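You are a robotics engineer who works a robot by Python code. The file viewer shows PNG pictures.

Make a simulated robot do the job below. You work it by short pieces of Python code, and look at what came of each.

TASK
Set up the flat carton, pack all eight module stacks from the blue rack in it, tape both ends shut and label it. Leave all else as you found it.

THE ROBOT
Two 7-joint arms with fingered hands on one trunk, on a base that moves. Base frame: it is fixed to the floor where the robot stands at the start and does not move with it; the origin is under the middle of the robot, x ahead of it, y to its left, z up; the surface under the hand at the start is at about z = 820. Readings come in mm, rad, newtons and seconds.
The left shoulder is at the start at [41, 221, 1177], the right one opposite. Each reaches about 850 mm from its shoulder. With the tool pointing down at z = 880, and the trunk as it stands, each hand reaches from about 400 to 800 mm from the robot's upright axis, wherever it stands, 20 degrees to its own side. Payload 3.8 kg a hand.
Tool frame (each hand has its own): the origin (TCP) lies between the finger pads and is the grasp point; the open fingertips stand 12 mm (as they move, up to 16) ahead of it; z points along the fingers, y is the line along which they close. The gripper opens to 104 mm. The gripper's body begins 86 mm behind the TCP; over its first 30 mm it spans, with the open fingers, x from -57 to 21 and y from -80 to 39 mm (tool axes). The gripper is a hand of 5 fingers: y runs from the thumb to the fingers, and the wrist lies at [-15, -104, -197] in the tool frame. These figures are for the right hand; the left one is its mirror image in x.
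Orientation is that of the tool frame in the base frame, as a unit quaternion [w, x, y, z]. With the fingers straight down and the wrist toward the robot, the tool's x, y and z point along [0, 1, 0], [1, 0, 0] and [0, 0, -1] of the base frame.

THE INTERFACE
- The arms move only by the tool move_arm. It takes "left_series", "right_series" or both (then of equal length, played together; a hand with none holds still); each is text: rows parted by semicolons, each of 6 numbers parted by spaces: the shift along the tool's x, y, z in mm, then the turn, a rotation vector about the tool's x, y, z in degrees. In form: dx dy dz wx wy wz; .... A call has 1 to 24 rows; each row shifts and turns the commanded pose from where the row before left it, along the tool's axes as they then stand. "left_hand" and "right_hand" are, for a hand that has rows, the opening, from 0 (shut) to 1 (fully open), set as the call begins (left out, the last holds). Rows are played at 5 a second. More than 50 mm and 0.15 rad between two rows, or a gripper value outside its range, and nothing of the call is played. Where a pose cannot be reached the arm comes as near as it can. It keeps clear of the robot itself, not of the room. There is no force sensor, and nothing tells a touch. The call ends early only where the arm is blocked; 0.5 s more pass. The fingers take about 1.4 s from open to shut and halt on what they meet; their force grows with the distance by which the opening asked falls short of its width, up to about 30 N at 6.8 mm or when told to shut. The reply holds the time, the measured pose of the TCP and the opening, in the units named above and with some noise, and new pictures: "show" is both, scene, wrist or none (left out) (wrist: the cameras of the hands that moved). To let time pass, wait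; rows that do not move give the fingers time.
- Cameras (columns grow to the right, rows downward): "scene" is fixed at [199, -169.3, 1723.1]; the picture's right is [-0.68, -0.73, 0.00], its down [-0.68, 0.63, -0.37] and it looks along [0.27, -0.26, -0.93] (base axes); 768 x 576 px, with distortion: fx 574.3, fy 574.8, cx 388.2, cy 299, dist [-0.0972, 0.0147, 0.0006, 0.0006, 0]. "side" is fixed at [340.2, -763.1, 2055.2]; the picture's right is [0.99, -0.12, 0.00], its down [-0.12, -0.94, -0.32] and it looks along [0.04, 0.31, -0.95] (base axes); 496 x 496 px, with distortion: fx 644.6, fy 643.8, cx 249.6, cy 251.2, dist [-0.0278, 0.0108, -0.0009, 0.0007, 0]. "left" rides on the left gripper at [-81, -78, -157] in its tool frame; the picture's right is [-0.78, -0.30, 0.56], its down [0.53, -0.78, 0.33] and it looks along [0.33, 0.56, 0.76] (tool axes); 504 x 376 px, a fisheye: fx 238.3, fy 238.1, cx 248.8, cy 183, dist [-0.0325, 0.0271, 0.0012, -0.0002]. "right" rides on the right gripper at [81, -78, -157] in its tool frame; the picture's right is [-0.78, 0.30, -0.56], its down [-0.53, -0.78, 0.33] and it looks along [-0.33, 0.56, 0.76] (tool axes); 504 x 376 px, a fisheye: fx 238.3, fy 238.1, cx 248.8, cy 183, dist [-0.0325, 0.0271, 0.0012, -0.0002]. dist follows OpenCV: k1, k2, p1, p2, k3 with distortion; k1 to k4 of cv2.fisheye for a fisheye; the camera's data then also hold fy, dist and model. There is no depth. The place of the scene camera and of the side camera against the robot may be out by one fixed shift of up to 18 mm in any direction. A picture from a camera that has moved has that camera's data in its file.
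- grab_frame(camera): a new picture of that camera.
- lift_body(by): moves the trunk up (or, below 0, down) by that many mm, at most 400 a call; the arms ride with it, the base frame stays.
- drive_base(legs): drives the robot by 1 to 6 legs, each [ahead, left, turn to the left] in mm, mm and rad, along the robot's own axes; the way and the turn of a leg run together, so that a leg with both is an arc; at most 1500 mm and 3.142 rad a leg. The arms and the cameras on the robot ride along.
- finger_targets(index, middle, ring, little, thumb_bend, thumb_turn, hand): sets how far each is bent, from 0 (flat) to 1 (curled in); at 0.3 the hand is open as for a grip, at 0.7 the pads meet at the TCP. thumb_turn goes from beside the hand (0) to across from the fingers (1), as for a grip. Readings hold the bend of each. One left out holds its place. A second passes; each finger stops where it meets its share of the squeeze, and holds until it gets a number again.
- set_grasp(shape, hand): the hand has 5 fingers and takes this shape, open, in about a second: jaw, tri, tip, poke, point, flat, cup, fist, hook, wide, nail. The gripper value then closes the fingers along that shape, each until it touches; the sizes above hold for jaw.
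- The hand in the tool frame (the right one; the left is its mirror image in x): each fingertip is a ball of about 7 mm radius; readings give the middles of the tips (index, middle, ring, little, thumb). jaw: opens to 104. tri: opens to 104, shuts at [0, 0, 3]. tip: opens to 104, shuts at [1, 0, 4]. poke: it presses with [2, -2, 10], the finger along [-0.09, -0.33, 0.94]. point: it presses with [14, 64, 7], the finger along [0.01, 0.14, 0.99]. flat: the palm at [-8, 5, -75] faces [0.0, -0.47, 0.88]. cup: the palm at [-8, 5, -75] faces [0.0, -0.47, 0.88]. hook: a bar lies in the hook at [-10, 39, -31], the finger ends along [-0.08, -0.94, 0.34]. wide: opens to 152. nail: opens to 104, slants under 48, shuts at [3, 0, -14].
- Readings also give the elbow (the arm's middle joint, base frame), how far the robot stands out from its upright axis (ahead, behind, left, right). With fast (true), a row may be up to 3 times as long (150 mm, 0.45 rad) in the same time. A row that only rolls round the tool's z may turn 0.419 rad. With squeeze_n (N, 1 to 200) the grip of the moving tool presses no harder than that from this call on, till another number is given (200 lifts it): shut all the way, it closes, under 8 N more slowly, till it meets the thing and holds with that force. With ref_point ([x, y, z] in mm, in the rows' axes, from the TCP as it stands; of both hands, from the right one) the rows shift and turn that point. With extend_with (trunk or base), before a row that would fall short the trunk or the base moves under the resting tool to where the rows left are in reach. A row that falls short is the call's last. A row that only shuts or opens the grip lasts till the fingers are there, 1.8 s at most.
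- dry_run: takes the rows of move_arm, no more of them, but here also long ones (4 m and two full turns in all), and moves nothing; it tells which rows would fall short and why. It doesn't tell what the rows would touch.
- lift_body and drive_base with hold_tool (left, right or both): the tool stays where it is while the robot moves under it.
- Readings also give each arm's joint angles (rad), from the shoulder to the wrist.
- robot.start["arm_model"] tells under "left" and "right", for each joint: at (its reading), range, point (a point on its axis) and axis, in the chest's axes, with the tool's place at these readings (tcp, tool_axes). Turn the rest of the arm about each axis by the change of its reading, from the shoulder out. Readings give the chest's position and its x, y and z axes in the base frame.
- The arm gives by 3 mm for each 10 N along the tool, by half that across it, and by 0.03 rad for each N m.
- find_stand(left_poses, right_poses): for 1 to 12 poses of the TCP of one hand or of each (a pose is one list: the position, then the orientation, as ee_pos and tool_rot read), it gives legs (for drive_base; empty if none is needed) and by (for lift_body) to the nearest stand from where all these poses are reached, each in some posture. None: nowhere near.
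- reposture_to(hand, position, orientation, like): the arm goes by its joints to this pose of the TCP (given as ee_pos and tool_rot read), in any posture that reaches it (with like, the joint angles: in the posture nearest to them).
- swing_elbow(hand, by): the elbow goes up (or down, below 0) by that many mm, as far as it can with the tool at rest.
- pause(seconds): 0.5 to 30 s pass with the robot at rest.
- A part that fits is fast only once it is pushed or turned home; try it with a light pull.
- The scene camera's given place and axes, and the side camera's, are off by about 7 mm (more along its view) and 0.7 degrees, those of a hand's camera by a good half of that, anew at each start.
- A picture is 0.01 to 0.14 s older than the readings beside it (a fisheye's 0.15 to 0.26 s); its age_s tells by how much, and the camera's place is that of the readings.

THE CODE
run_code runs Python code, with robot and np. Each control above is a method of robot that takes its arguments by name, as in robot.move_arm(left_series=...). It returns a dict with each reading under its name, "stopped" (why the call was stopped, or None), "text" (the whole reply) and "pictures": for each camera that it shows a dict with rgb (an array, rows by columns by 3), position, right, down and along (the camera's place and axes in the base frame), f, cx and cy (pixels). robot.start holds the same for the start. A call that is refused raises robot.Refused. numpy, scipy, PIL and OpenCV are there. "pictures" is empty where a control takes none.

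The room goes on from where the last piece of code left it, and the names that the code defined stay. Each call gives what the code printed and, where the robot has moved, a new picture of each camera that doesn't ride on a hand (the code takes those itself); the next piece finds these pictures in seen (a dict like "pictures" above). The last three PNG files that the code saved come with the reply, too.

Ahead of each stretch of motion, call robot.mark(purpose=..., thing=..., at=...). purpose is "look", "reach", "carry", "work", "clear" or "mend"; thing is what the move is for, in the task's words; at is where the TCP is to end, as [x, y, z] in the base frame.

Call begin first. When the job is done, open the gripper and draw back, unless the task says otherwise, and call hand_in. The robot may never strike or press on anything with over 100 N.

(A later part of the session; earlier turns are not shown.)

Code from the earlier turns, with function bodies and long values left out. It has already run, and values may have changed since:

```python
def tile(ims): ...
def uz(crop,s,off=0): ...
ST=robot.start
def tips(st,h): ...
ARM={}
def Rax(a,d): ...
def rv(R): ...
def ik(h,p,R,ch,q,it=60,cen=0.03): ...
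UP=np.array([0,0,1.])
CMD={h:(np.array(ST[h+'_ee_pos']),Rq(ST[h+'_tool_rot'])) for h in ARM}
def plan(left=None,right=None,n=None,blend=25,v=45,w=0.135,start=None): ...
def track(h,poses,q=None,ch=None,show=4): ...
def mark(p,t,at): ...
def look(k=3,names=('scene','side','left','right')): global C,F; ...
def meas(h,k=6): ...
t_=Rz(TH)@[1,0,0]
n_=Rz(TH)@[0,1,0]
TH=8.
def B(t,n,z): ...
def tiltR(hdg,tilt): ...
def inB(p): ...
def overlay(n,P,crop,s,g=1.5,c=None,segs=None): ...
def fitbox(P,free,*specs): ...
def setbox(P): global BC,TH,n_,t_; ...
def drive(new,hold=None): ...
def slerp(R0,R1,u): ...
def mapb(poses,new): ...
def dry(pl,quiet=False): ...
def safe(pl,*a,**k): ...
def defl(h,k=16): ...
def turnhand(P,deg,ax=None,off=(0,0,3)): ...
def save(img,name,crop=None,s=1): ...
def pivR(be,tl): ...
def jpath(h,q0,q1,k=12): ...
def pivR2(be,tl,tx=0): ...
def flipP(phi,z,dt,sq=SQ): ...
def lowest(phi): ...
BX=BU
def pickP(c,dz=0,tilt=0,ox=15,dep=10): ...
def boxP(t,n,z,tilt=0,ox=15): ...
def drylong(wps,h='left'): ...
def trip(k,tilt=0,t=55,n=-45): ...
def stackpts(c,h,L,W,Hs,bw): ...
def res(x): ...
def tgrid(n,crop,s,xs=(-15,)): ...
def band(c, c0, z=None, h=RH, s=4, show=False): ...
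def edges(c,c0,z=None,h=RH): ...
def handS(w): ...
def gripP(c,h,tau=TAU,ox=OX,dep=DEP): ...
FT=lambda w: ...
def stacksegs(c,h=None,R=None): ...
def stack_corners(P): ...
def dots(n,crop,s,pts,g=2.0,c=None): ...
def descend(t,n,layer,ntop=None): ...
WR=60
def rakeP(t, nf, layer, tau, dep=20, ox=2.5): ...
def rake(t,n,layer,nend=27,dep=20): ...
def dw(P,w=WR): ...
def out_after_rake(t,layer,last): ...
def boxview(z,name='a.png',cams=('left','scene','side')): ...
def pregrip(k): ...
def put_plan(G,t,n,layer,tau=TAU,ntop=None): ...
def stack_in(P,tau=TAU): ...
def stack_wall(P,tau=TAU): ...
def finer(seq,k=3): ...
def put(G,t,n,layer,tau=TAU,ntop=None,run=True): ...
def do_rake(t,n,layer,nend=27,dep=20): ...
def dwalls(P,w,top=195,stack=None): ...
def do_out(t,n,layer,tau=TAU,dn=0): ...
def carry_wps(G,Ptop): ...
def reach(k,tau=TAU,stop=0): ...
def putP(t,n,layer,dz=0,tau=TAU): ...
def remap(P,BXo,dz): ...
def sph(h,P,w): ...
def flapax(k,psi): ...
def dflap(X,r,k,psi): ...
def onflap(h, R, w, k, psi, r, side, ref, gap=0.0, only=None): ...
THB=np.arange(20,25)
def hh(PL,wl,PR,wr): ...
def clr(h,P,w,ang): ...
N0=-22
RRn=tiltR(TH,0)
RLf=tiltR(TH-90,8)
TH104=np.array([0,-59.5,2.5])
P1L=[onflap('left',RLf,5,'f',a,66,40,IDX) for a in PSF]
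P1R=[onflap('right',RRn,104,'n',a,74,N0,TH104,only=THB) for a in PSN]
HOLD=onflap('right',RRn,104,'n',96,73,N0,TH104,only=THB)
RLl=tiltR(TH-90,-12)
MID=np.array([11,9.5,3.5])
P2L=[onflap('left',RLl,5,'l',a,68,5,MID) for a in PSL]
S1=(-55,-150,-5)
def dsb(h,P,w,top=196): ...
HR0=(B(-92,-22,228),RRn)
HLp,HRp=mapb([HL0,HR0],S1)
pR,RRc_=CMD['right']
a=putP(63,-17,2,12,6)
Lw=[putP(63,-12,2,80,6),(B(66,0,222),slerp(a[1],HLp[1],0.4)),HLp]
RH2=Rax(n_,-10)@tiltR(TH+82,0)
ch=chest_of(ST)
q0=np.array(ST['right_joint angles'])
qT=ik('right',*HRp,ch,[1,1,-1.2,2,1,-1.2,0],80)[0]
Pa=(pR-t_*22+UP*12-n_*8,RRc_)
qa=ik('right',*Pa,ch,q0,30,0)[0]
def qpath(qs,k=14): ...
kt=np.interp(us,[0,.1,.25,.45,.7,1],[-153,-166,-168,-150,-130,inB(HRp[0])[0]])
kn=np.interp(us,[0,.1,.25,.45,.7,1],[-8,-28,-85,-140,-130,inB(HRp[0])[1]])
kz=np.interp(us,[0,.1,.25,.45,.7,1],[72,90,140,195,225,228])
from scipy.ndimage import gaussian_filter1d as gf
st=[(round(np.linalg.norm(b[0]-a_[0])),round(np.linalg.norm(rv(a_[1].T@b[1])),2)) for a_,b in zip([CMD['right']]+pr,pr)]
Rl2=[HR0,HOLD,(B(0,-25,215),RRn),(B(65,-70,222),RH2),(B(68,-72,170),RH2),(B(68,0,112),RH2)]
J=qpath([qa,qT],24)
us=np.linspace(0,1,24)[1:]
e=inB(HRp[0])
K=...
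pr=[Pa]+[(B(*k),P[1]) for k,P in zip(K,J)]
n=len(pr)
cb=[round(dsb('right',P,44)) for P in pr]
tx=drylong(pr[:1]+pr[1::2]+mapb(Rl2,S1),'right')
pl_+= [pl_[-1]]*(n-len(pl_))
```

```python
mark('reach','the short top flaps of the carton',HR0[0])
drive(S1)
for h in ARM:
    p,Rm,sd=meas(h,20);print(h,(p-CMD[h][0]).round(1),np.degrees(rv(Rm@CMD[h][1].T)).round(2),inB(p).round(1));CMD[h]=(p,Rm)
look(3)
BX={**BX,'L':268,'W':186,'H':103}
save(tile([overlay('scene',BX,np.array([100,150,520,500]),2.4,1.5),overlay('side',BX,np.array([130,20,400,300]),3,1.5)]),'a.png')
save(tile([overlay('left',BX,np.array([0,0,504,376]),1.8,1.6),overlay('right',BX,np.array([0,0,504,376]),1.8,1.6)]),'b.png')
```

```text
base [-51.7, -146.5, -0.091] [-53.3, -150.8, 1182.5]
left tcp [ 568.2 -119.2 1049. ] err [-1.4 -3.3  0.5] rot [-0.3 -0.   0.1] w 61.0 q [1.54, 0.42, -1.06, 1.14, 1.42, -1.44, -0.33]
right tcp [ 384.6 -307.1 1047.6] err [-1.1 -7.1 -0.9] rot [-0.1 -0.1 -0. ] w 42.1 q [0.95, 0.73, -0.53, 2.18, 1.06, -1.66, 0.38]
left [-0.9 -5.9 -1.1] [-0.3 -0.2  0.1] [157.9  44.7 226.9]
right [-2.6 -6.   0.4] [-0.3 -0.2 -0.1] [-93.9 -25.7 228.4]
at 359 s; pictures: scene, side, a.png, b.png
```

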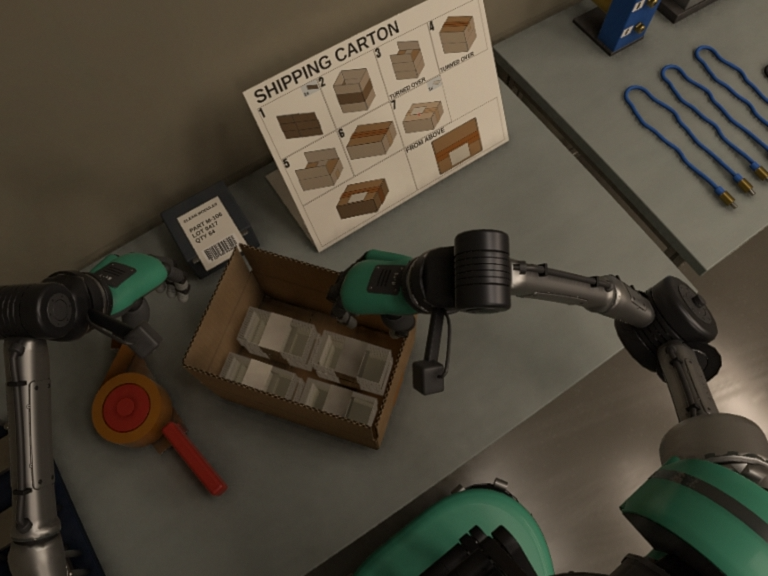

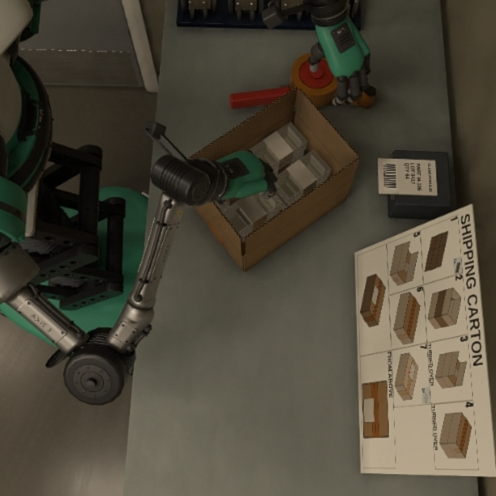

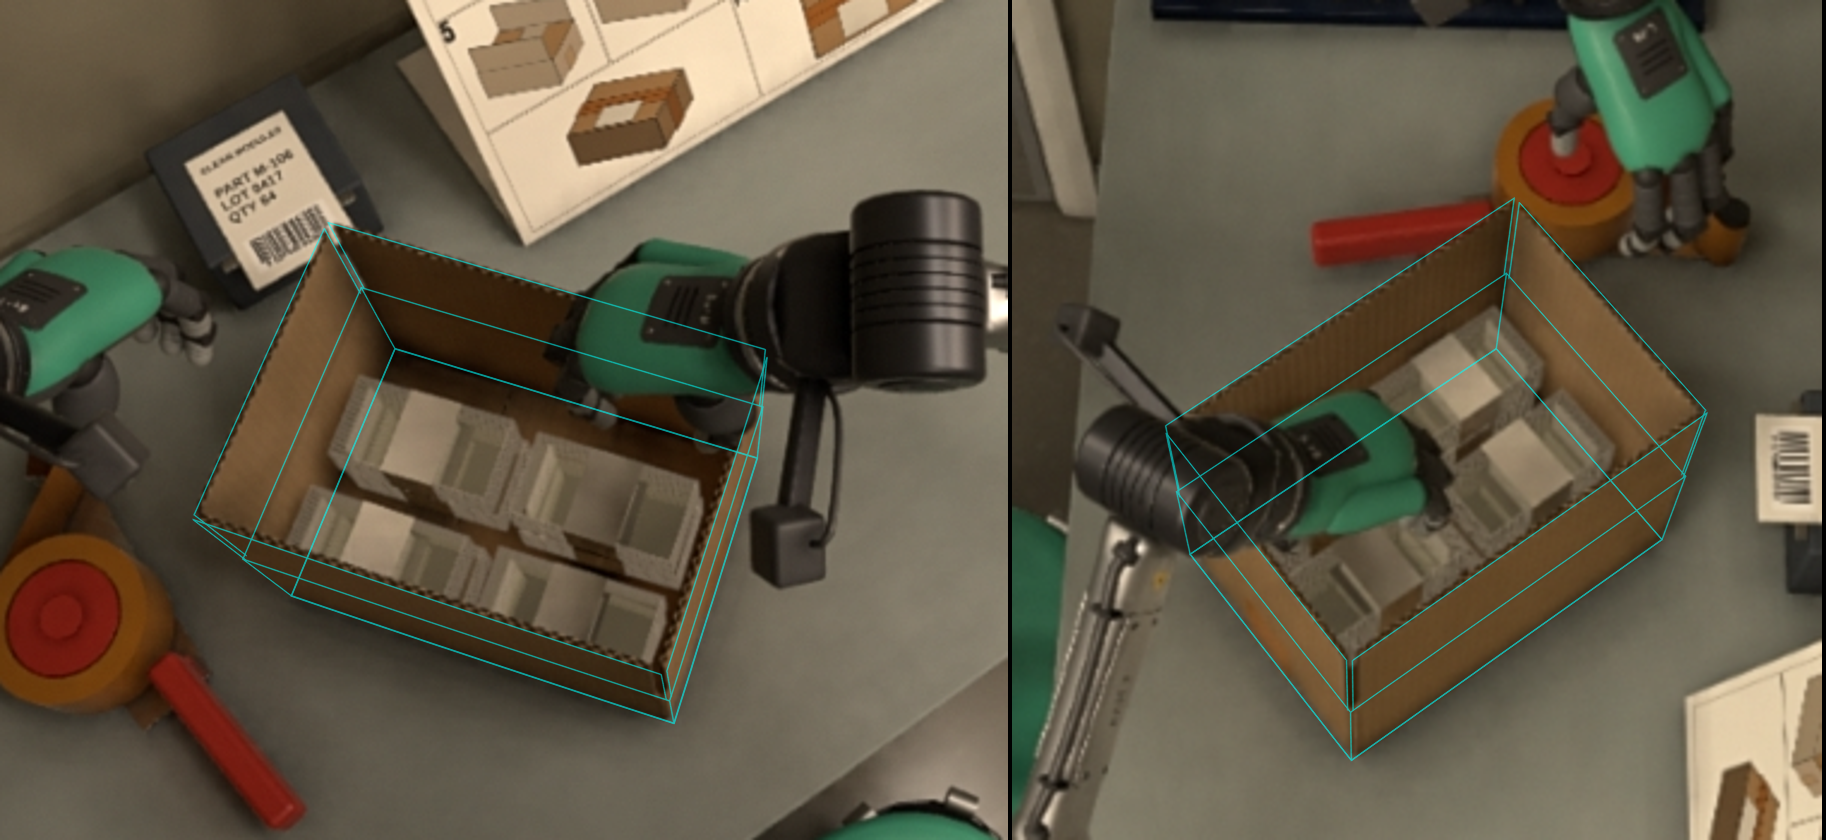

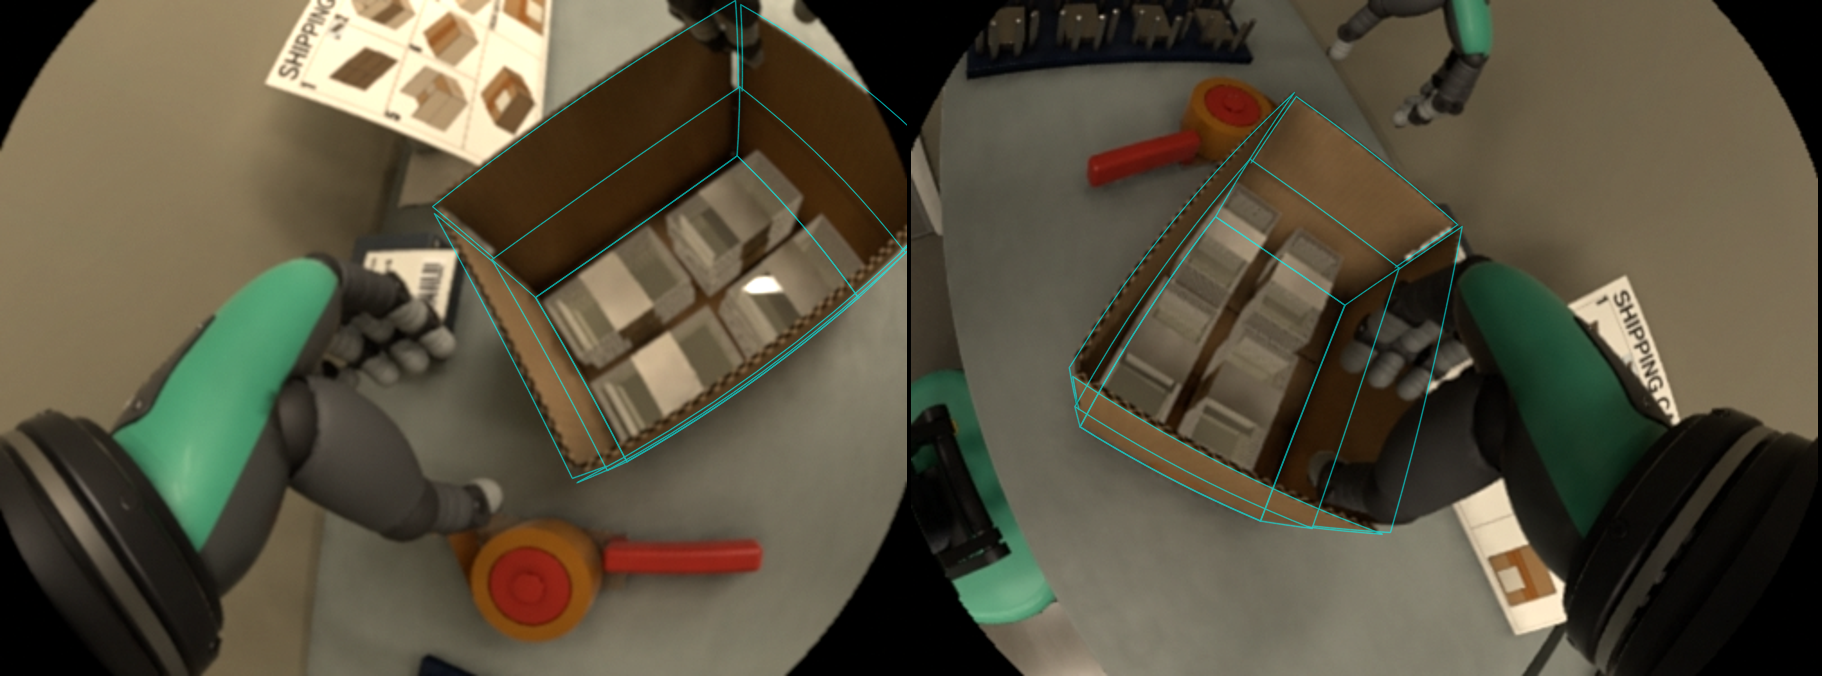

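```python
l0=(P1L[0][0]+t_*7,P1L[0][1]);r0=(P1R[0][0]-t_*8,P1R[0][1])
cl,cr_=CMD['left'],CMD['right']
def lerp(a,b,u): return (a[0]+(b[0]-a[0])*u,slerp(a[1],b[1],u))
us=[0.05,0.13,0.25,0.6,0.95]
L=[lerp(cl,l0,u) for u in us]+P1L;R_=[lerp(cr_,r0,u) for u in us]+P1R
R_+=[onflap('right',RRn,104,'n',88,73.5,N0,TH104,only=THB),HOLD]
pre=(P2L[0][0]+n_*9,P2L[0][1])
Lo=plan(left=[(B(84,52,175),RLf),(B(62,74,222),slerp(RLf,RLl,.4)),(B(15,128,218),RLl),pre],start={'left':P1L[-1]},blend=12,v=38)['left']
L+=Lo;R_+=[HOLD]*(len(L)-len(R_));print(len(L))
print([clr('left',P,5,{'l':0,'f':80}) for P in Lo],[round(hh(P,5,Q,104)) for P,Q in zip(L,R_)])
mark('work','fold in the short top flaps',HOLD[0])
safe({'left':L,'right':R_},lh=0.05,rh=1.0,squeeze_n=200)
for h in ARM: defl(h,10)
print([inB(x).round().tolist() for x in tips(ST,'right')])
def boxpics(P,s1=np.array([100,150,520,500]),s2=np.array([130,20,400,300])):
    look(3);save(tile([overlay('scene',P,s1,2.4,1.6),overlay('side',P,s2,3,1.6)]),'a.png')
    save(tile([overlay('left',P,np.array([0,0,504,376]),1.8,1.6),overlay('right',P,np.array([0,0,504,376]),1.8,1.6)]),'b.png')
boxpics({**BX,'n':96,'f':96})
```

```text
21
['l18 f29', 'l15 f62', 'l13 f89', 'l16 f92', 'l22 f95', 'l11 f71', 'l9 f60'] [164, 163, 163, 161, 159, 144, 130, 104, 73, 46, 27, 16, 12, 12, 24, 48, 67, 84, 75, 63, 59]
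left tcp [ 385.3 -124.7  996.1] err [0.1 4.7 2.7] rot [0.2 0.1 0. ] w 4.2 q [1.05, 1.02, -0.93, 2.22, 1.27, -0.98, 0.12]
right tcp [ 465.  -257.4  930.3] err [ 1.4 -0.5  4.4] rot [-0.1 -0.5  0.3] w 93.0 q [0.88, 0.54, -0.76, 1.85, 0.78, -1.37, 0.27]
left give mm(t,n,z) [1.7 3.1 1.3] deg about(t,n,z) [0.1 0.1 0.1]
right give mm(t,n,z) [2.8 0.7 3.4] deg about(t,n,z) [-0.1 -0.4  0.2]
[[58.0, -17.0, 108.0], [61.0, -34.0, 106.0], [61.0, -50.0, 109.0], [59.0, -66.0, 129.0], [-56.0, -24.0, 108.0]]
at 381 s; pictures: scene, side, a.png, b.png
```

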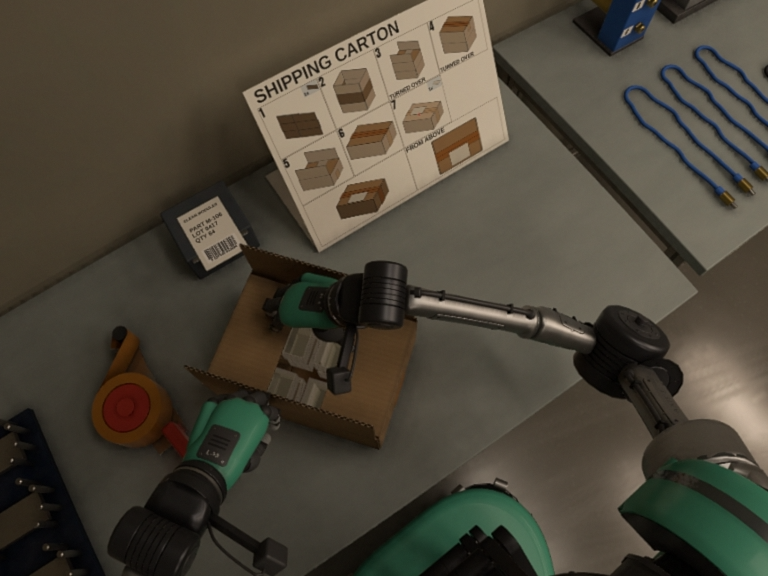

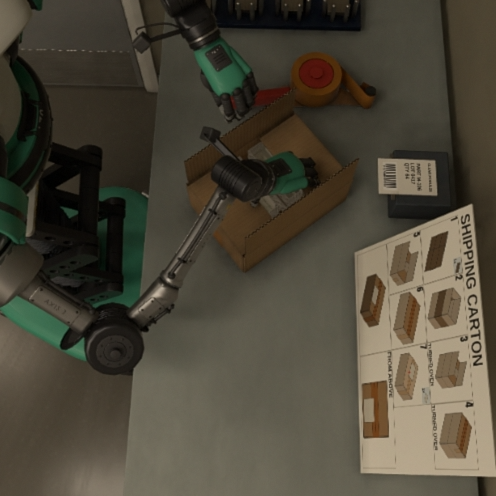

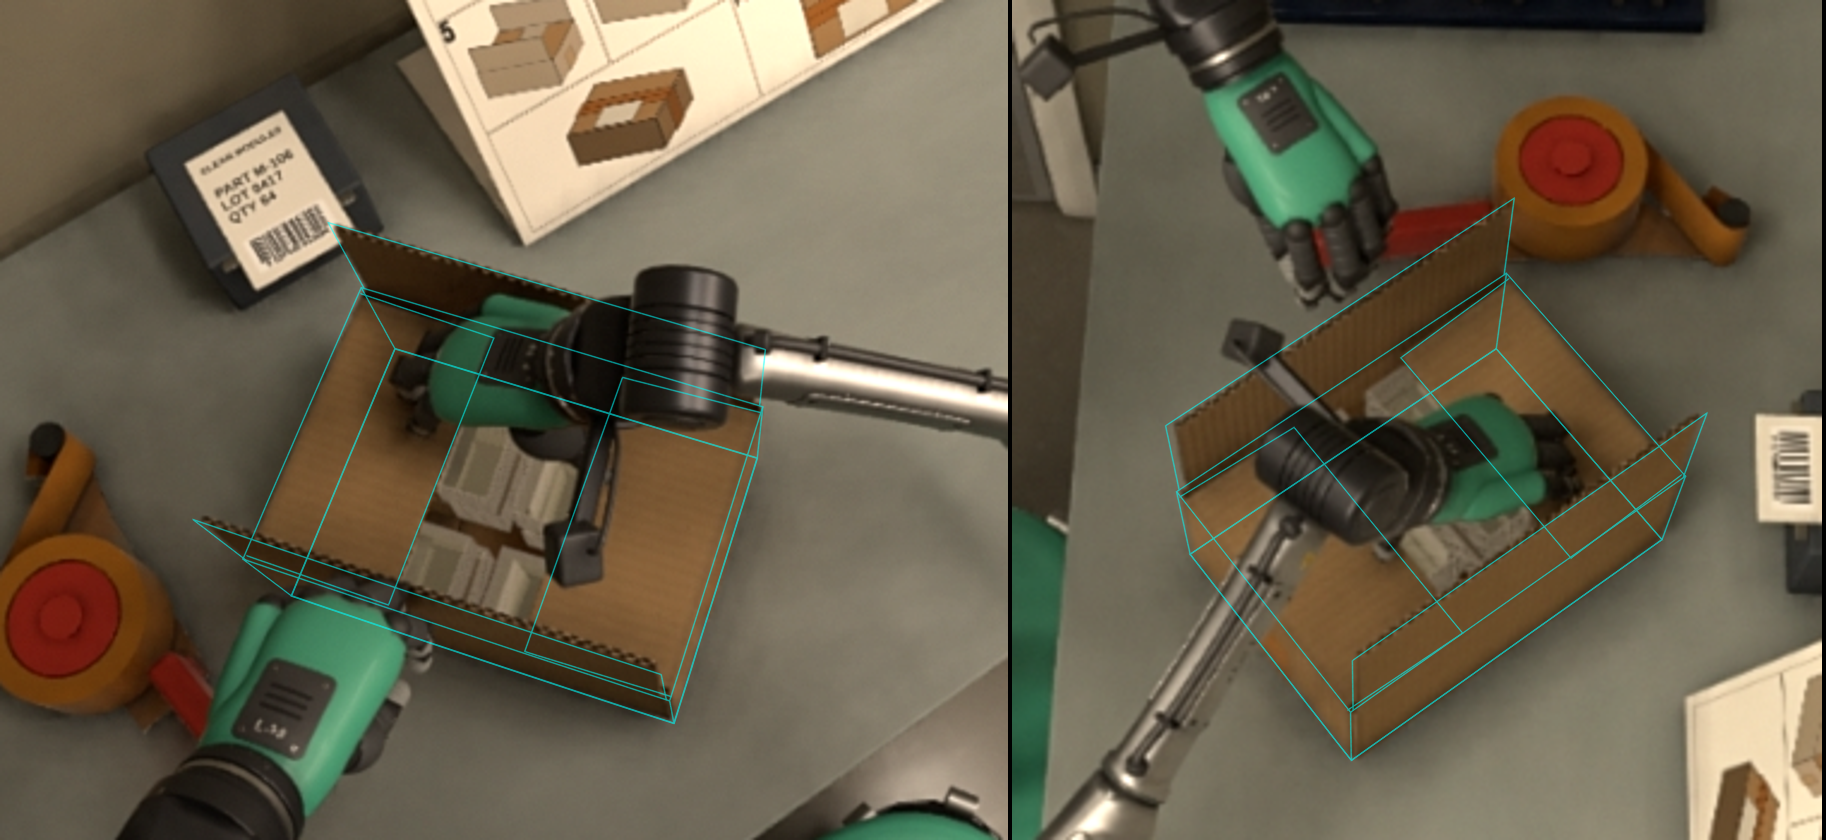

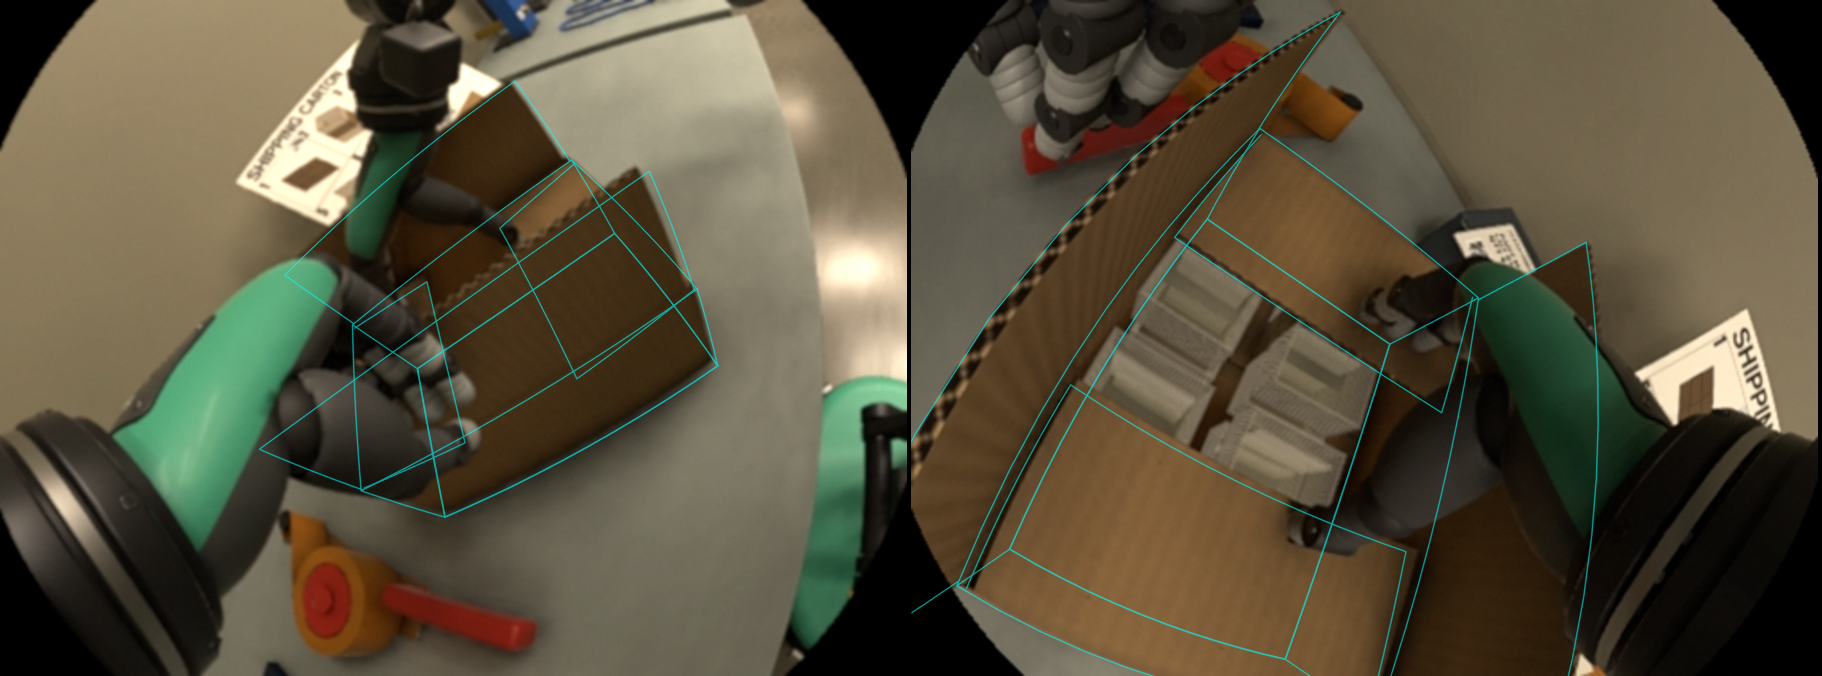

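```python
PSL=[0,7,18,30,41,50,57,63,70,77,83,88,90.5]
P2L=[onflap('left',RLl,5,'l',a,68,0,MID) for a in PSL]
RH2=Rax(n_,-8)@tiltR(TH+84,0);TR=68;W2=44;TH44=np.array([0,-29.5,3.])
PSR=[0,7,18,30,42,54,65,75,83,89,91]
P3R=[onflap('right',RH2,W2,'r',a,63,TR,TH44,only=THB) for a in PSR]
hv=(P3R[0][0]-n_*8+UP*(222-inB(P3R[0][0])[2]),RH2)
Ro_=plan(right=[(B(0,N0-4,212),RRn),(B(30,-50,224),slerp(RRn,RH2,0.45)),hv],start={'right':HOLD},blend=12,w=0.145)['right']
R_=[HOLD]*6+Ro_;L=P2L+[P2L[-1]]*(len(R_)-len(P2L));print(len(L))
angs=PSL+[90]*(len(L)-len(PSL))
print([round(hh(P,5,Q,104)) for P,Q in zip(L,R_)]);print([clr('right',Q,104,{'l':a,'r':0}) for Q,a in zip(R_,angs)])
for a,Q in zip(PSR,P3R): print(a,inB(Q[0]).round(),clr('right',Q,W2,{'l':90,'r':a}),'L',clr('left',P2L[-1],5,{'r':a}),'hh %.0f'%hh(P2L[-1],5,Q,W2))
print(drylong([Ro_[3],Ro_[8],hv]+P3R[::3],'right'))
mark('work','fold the left long top flap',P2L[-1][0])
safe({'left':L,'right':R_})
for h in ARM: defl(h,6)
print([inB(x).round().tolist() for x in tips(ST,'left')])
boxpics({**BX,'n':90,'f':90,'l':90})
```

```text
20
[51, 46, 41, 40, 32, 24, 23, 28, 32, 29, 30, 32, 34, 35, 35, 36, 36, 37, 38, 39]
['l62 r9', 'l60 r9', 'l61 r9', 'l47 r9', 'l35 r9', 'l27 r9', 'l24 r10', 'l31 r14', 'l70 r31', 'l82 r36', 'l93 r32', 'l103 r23', 'l110 r18', 'l110 r16', 'l110 r18', 'l109 r22', 'l109 r29', 'l109 r35', 'l108 r41', 'l108 r43']
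0 [ 71. -72. 170.] l67 r0 L r89 hh 32
7 [ 71. -64. 171.] l64 r-0 L r82 hh 26
18 [ 71. -52. 170.] l58 r0 L r66 hh 17
30 [ 71. -39. 166.] l51 r0 L r48 hh 10
42 [ 71. -27. 160.] l44 r-0 L r31 hh 8
54 [ 71. -17. 152.] l36 r0 L r16 hh 6
65 [ 71.  -9. 142.] l26 r0 L r13 hh 7
75 [ 71.  -4. 132.] l16 r0 L r12 hh 4
83 [ 71.  -1. 124.] l8 r0 L r16 hh -1
89 [ 71.   1. 117.] l1 r0 L r18 hh -5
91 [ 71.   1. 115.] l-1 r-0 L r19 hh -6
every row is in reach
left tcp [ 428.1 -212.1  945.3] err [1.4 1.9 7.7] rot [ 0.  -0.1  0.1] w 4.8 q [1.08, 0.68, -1.08, 1.95, 1.04, -0.96, 0.17]
right tcp [ 553.7 -273.3 1043.1] err [ 0.5 -0.3  0.6] rot [-0.  -0.1  0.1] w 98.0 q [1.65, 0.04, -0.77, 0.35, 1.48, -1.81, -1.75]
left give mm(t,n,z) [1.6 0.7 6.5] deg about(t,n,z) [-0.1  0.   0.1]
right give mm(t,n,z) [-0.2 -0.5 -0.2] deg about(t,n,z) [-0.1 -0.   0.1]
[[-16.0, 23.0, 123.0], [2.0, 25.0, 123.0], [18.0, 23.0, 126.0], [34.0, 25.0, 139.0], [-8.0, 44.0, 120.0]]
at 389 s; pictures: scene, side, a.png, b.png
```

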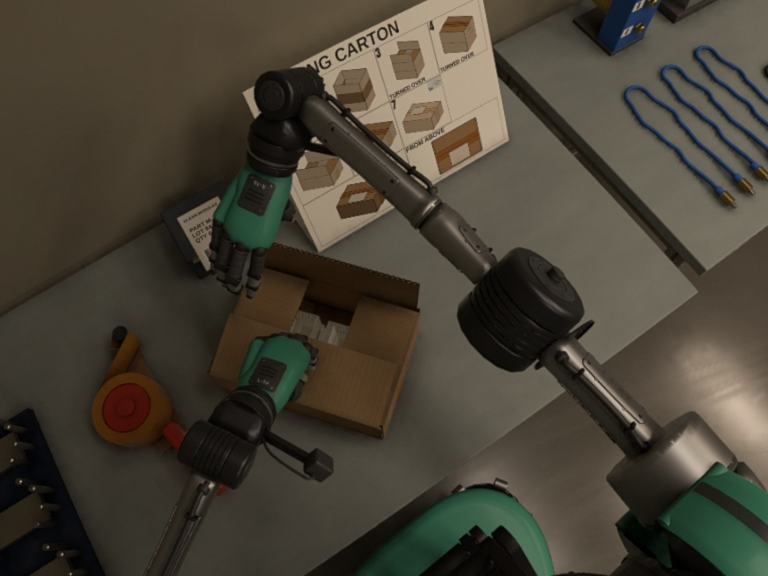

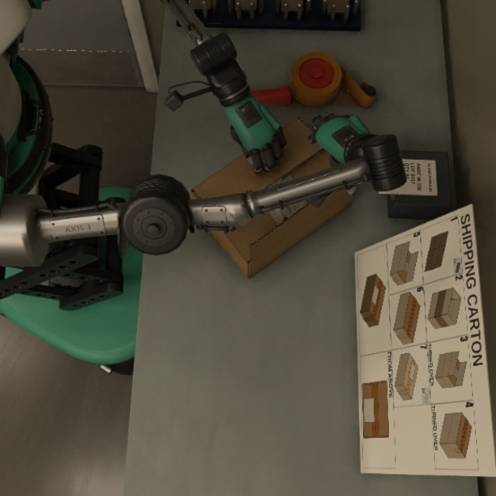

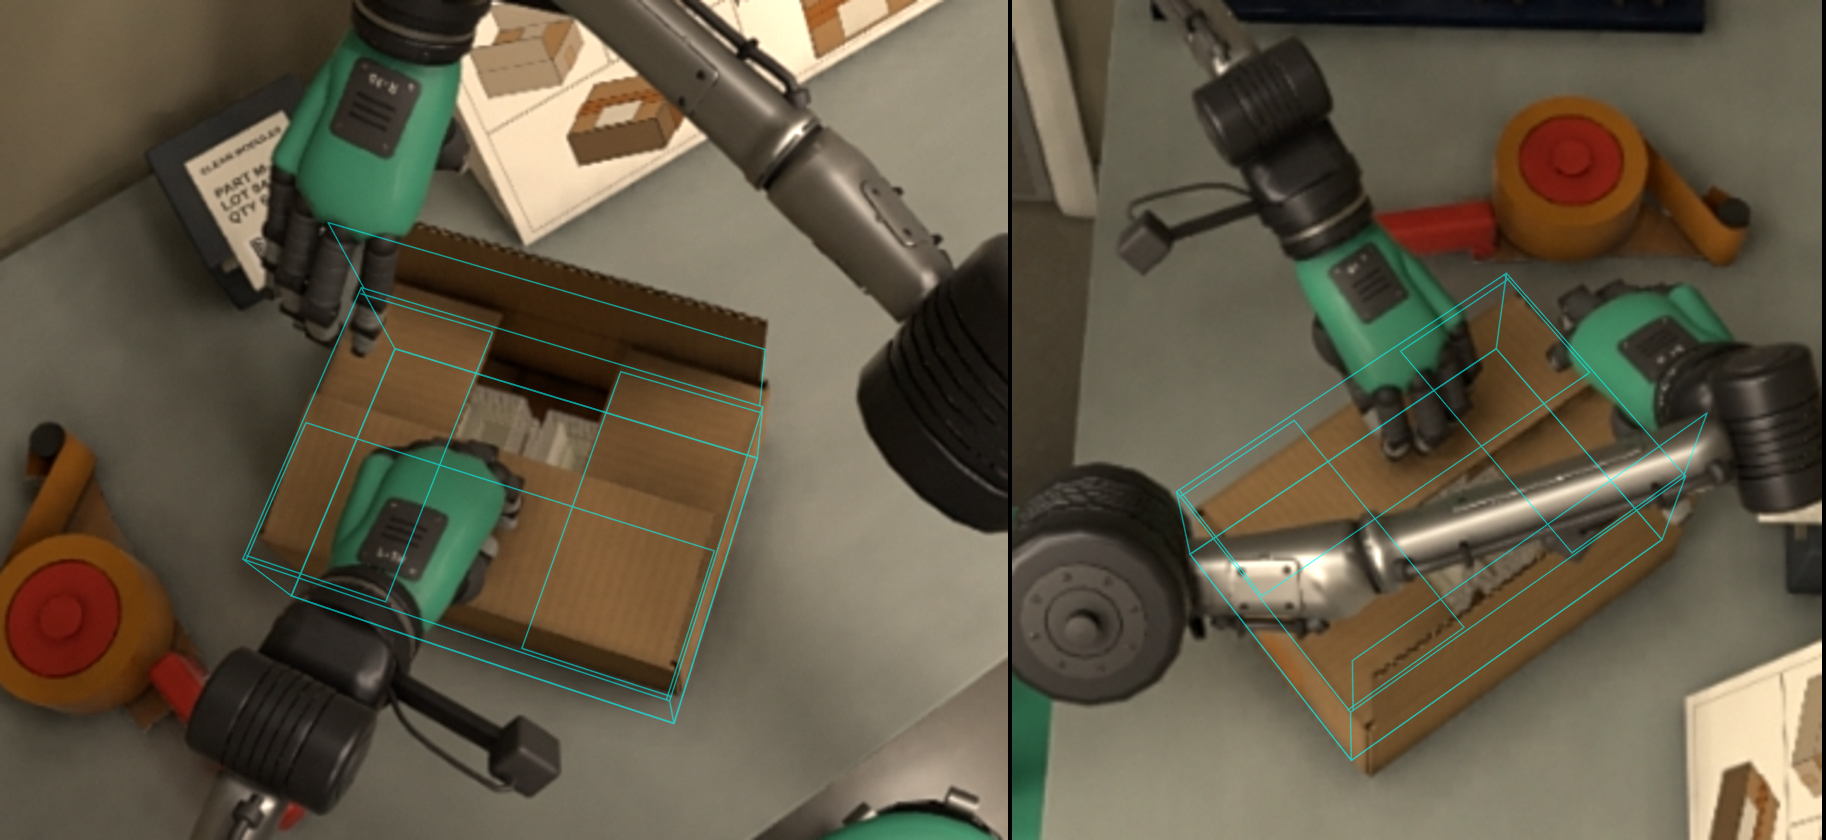

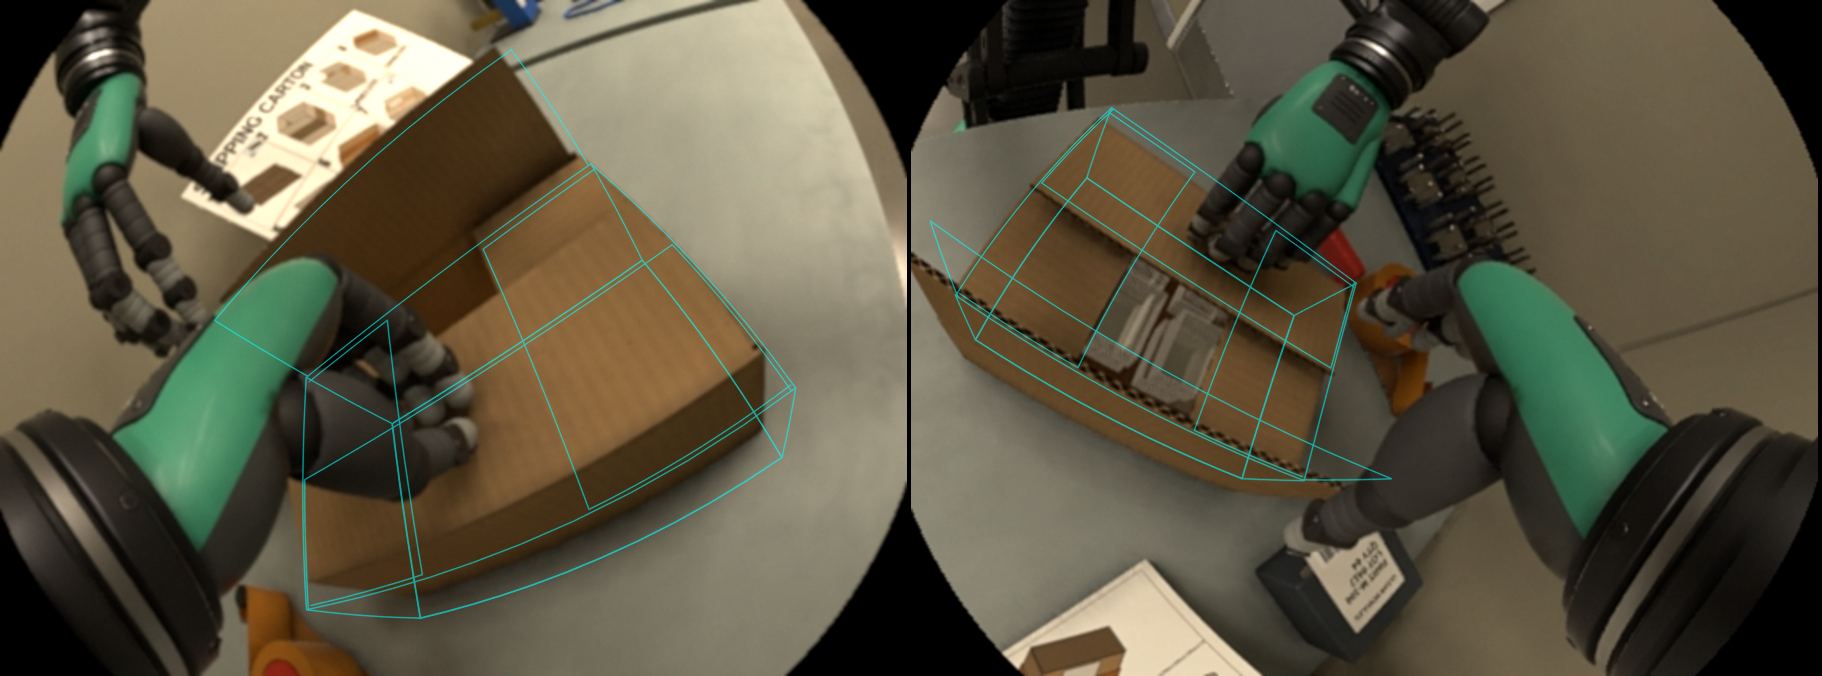

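```python
us_=uz(np.array([100,150,520,500]),2.4);ud_=uz(np.array([130,20,400,300]),3,1012);ul_=uz(np.array([0,0,504,376]),1.8);ur_=uz(np.array([0,0,504,376]),1.8,911)
BX=fitbox({**BX,'n':90,'f':90,'l':84,'r':0},['x','y','h','l','r'],
('scene',us_,{'lnr':(768,320),'wnr':(768,383),'wnl':(676,664),'gnl':(681,694),'wfl':(262,538),'lfl':(307,397),'lnl':(716,513)}),
('side',ud_,{'gnr':(1370,774),'wnr':(1366,724),'wnl':(1200,511),'wfl':(1522,291),'lnr':(1373,675)}),
('right',ur_,{'wnl':(1108,123),'lnl':(1031,185),'lfl':(1333,374)}))
setbox(BX);print([inB(x).round().tolist() for x in tips(ST,'left')],inB(CMD['right'][0]))
save(tile([overlay('scene',BX,np.array([170,220,450,470]),3.3,1.6),overlay('side',BX,np.array([160,80,400,300]),3.7,1.6)]),'a.png')
```

```text
{'x': 461.9, 'y': -250.5, 'h': 29.8, 'sk': 0.2, 'zb': 0.0, 'n': 90.0, 'f': 90.0, 'l': 80.7, 'r': 0.7, 'W': 186.0, 'L': 268.0, 'H': 103.0}
resid mm {'lnr@0': 1.3, 'wnr@1': 2.2, 'wnl@2': 4.3, 'gnl@3': 2.0, 'wfl@4': 7.3, 'lfl@5': 2.4, 'lnl@6': 3.5, 'gnr@7': 2.1, 'wnr@8': 4.6, 'wnl@9': 4.7, 'wfl@10': 2.8, 'lnr@11': 2.0, 'wnl@12': 7.4, 'lnl@13': 2.1, 'lfl@14': 7.0}
[[-17.0, 39.0, 123.0], [1.0, 40.0, 123.0], [16.0, 39.0, 126.0], [33.0, 40.0, 139.0], [-9.0, 59.0, 120.0]] [ 68.  -64.8 222. ]
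at 389 s; pictures: a.png
```

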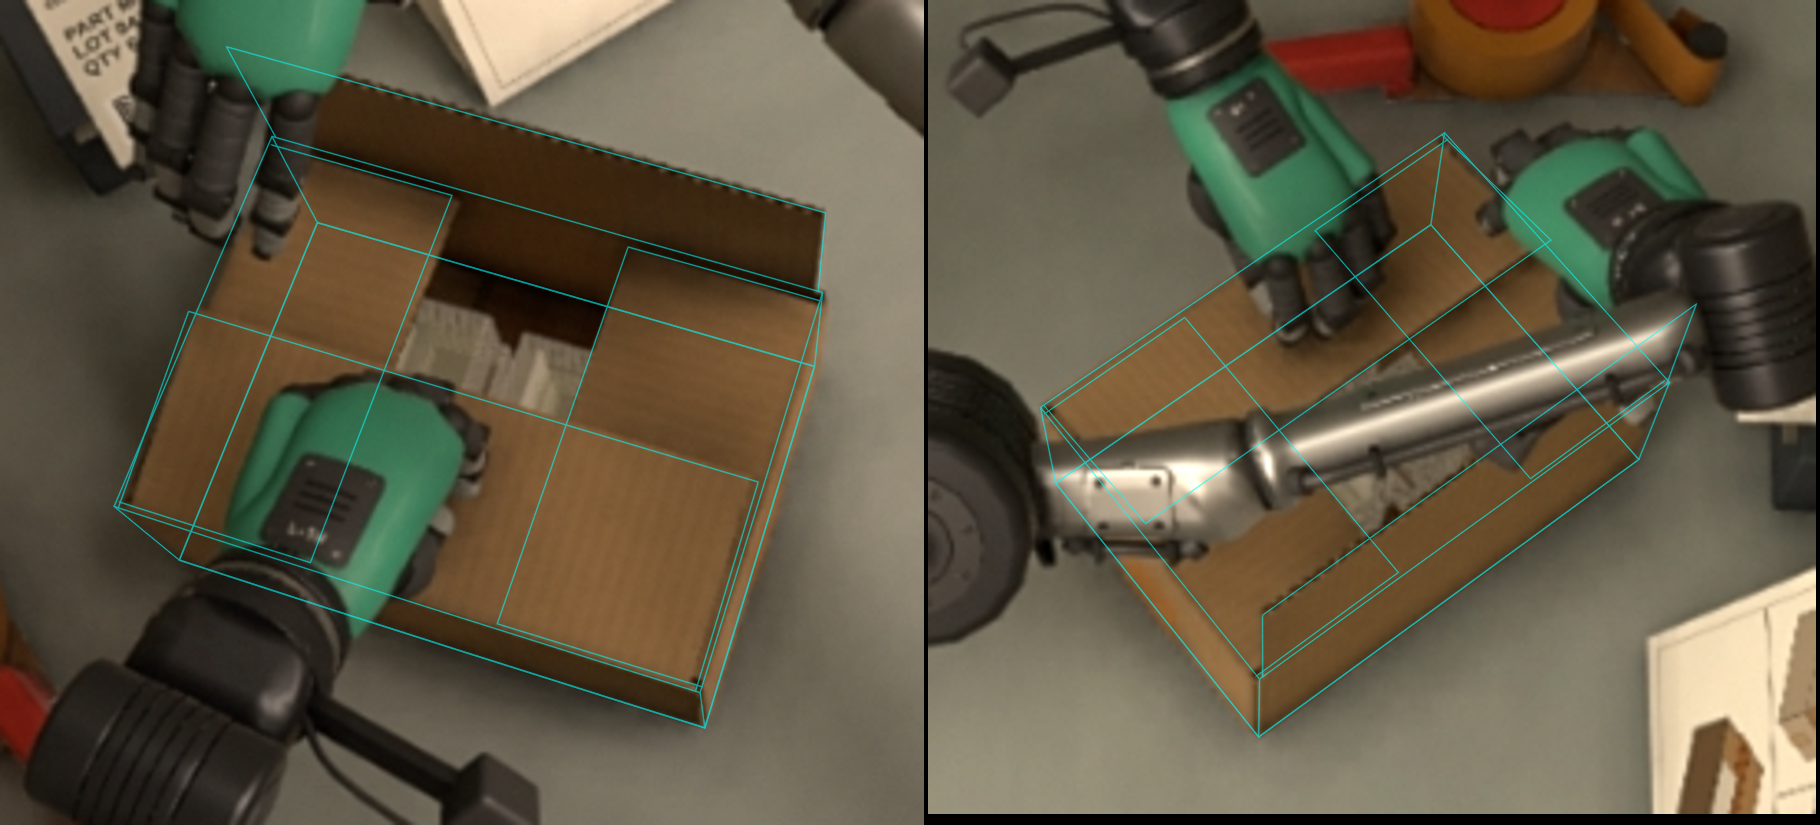

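```python
cl=CMD['left'];Lm=meas('left',6)[:2]
for TR,ln,lean in((68,-8,0),(68,-8,-12),(72,-8,-12),(76,-10,-14),(64,-8,-14)):
    RH2=Rax(n_,ln)@tiltR(TH+83,0)
    P3R=[onflap('right',RH2,W2,'r',a,63,TR,TH44,only=THB) for a in PSR]
    Ln=turnhand(Lm,lean,n_,(-3,0,3))
    hv=(P3R[0][0]-n_*7+UP*36,RH2)
    print(TR,ln,lean,[round(hh(Ln,5,Q,W2)) for Q in P3R],drylong([hv]+P3R[::2],'right')[:150])
```

```text
68 -8 0 [46, 39, 29, 20, 14, 8, 5, 1, 1, 3, 3] right hand would fall short: row 1 (row 1: the arm is stretched; short by 15.0 mm and 0.0 rad; another posture of the arm reaches the last pose; with 
68 -8 -12 [53, 48, 39, 32, 27, 23, 19, 19, 17, 16, 15] right hand would fall short: row 1 (row 1: the arm is stretched; short by 15.0 mm and 0.0 rad; another posture of the arm reaches the last pose; with 
72 -8 -12 [56, 50, 43, 36, 31, 27, 23, 22, 21, 20, 19] right hand would fall short: row 1 (row 1: the arm is stretched; short by 18.0 mm and 0.0 rad; another posture of the arm reaches the last pose; with 
76 -10 -14 [59, 54, 47, 40, 36, 31, 27, 26, 25, 22, 21] right hand would fall short: row 1 (row 1: the arm is stretched; short by 18.0 mm and 0.035 rad; another posture of the arm reaches the last pose; wit
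64 -8 -14 [52, 46, 38, 30, 26, 22, 18, 17, 15, 14, 14] right hand would fall short: row 1 (row 1: the arm is stretched; short by 9.0 mm and 0.0 rad; another posture of the arm reaches the last pose; with e
at 389 s; pictures: scene, side
```

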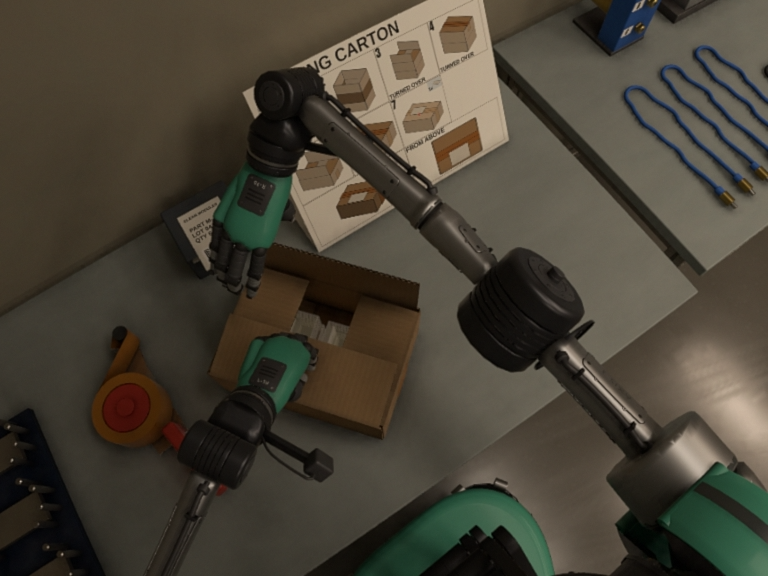

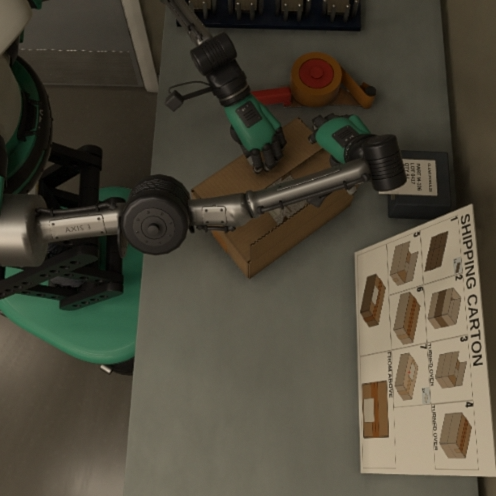

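```python
TR=68
def R3(a): u=min(a/60,1);return Rax(n_,-15+7*u)@tiltR(TH+75+8*u,0)
PSR=[0,7,18,30,42,54,65,75,83,89,92,94.5]
P3R=[onflap('right',R3(a),W2,'r',a,63,TR,TH44,only=THB) for a in PSR]
r0=(P3R[0][0]-n_*7,P3R[0][1]);hv=(r0[0]+UP*40,r0[1])
R_=[lerp(CMD['right'],hv,.5),hv,lerp(hv,r0,.55),r0]+P3R
Lc=turnhand(cl,-12,n_,(-3,0,3));Lc=(Lc[0]-UP*2.5,Lc[1])
L=[lerp(cl,Lc,min(1,(i+1)/6)) for i in range(len(R_))]
off=Lm[0]-cl[0]
print([round(hh((l[0]+off,l[1]),5,Q,W2)) for l,Q in zip(L,R_)]);print([inB(Q[0]).round().astype(int).tolist() for Q in R_])
print([clr('right',Q,W2,{'l':84}) for Q in P3R])
dry({'left':L,'right':R_})
```

```text
[63, 69, 62, 61, 57, 53, 44, 35, 29, 24, 19, 18, 17, 17, 16, 15]
[[71, -72, 217], [75, -80, 211], [75, -80, 189], [75, -80, 171], [75, -73, 171], [74, -65, 172], [74, -52, 171], [73, -39, 167], [72, -27, 160], [72, -17, 152], [71, -9, 142], [71, -4, 132], [71, -1, 124], [71, 1, 117], [71, 1, 114], [71, 1, 111]]
['l62', 'l58', 'l51', 'l43', 'l35', 'l27', 'l19', 'l9', 'l1', 'l-5', 'l-8', 'l-8']
dry n=16: every row is in reach
at 389 s; pictures: scene, side
```

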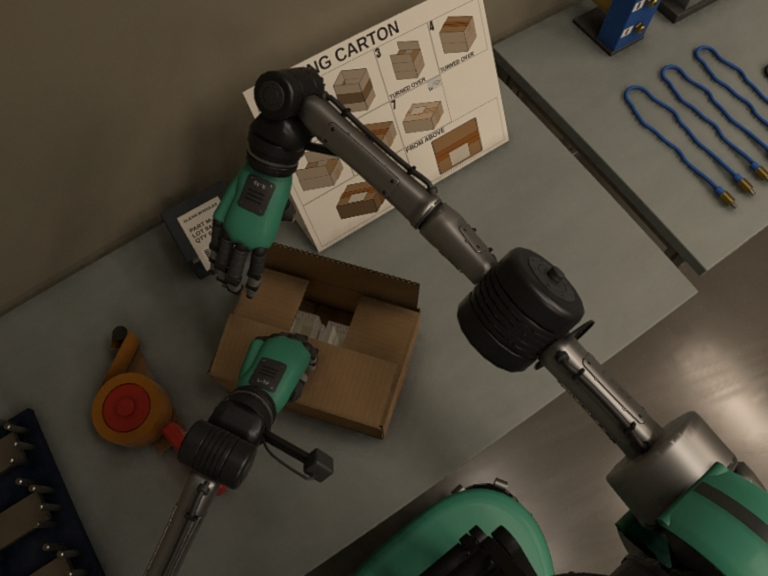

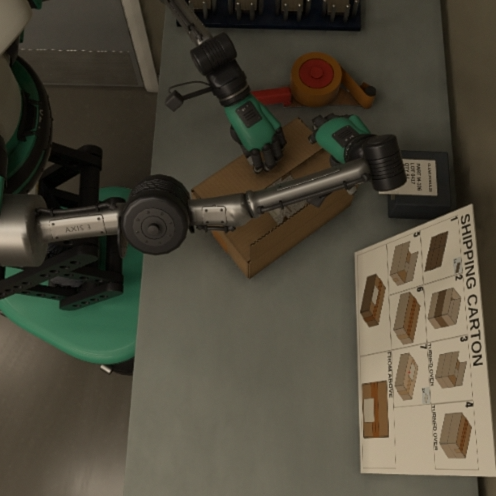

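```python
mark('work','fold the right long top flap and hold both shut',R_[-1][0])
safe({'left':L,'right':R_},rh=W2/104)
for h in ARM: defl(h,6)
for h in ARM: print([inB(x).round(1).tolist() for x in tips(ST,h)])
BXs={**BX,'l':90,'r':90}
boxpics(BXs,np.array([140,190,460,470]),np.array([150,60,400,300]))
```

```text
left tcp [ 425.6 -212.5  939.3] err [-0.5  1.8  3.7] rot [-0.  -0.1 -0.2] w 8.1 q [1.08, 0.67, -1.14, 2.04, 0.78, -1.0, 0.22]
right tcp [ 523.6 -216.3  938.1] err [ 0.5 -2.2  6.5] rot [ 0.2 -0.  -0.1] w 39.5 q [1.3, 0.13, -0.81, 0.82, 1.48, -1.63, -1.56]
left give mm(t,n,z) [0.6 2.4 2.9] deg about(t,n,z) [-0.2 -0.1 -0.2]
right give mm(t,n,z) [ 0.5 -1.   6.9] deg about(t,n,z) [ 0.2 -0.1  0. ]
[[-19.1, 40.1, 115.6], [-1.6, 41.1, 119.0], [13.0, 39.8, 125.3], [26.3, 40.6, 141.9], [-11.6, 61.5, 114.2]]
[[68.3, 27.3, 113.7], [85.2, 26.9, 115.7], [99.9, 24.3, 121.5], [114.0, 25.6, 135.9], [65.7, -24.4, 114.1]]
at 393 s; pictures: scene, side, a.png, b.png
```

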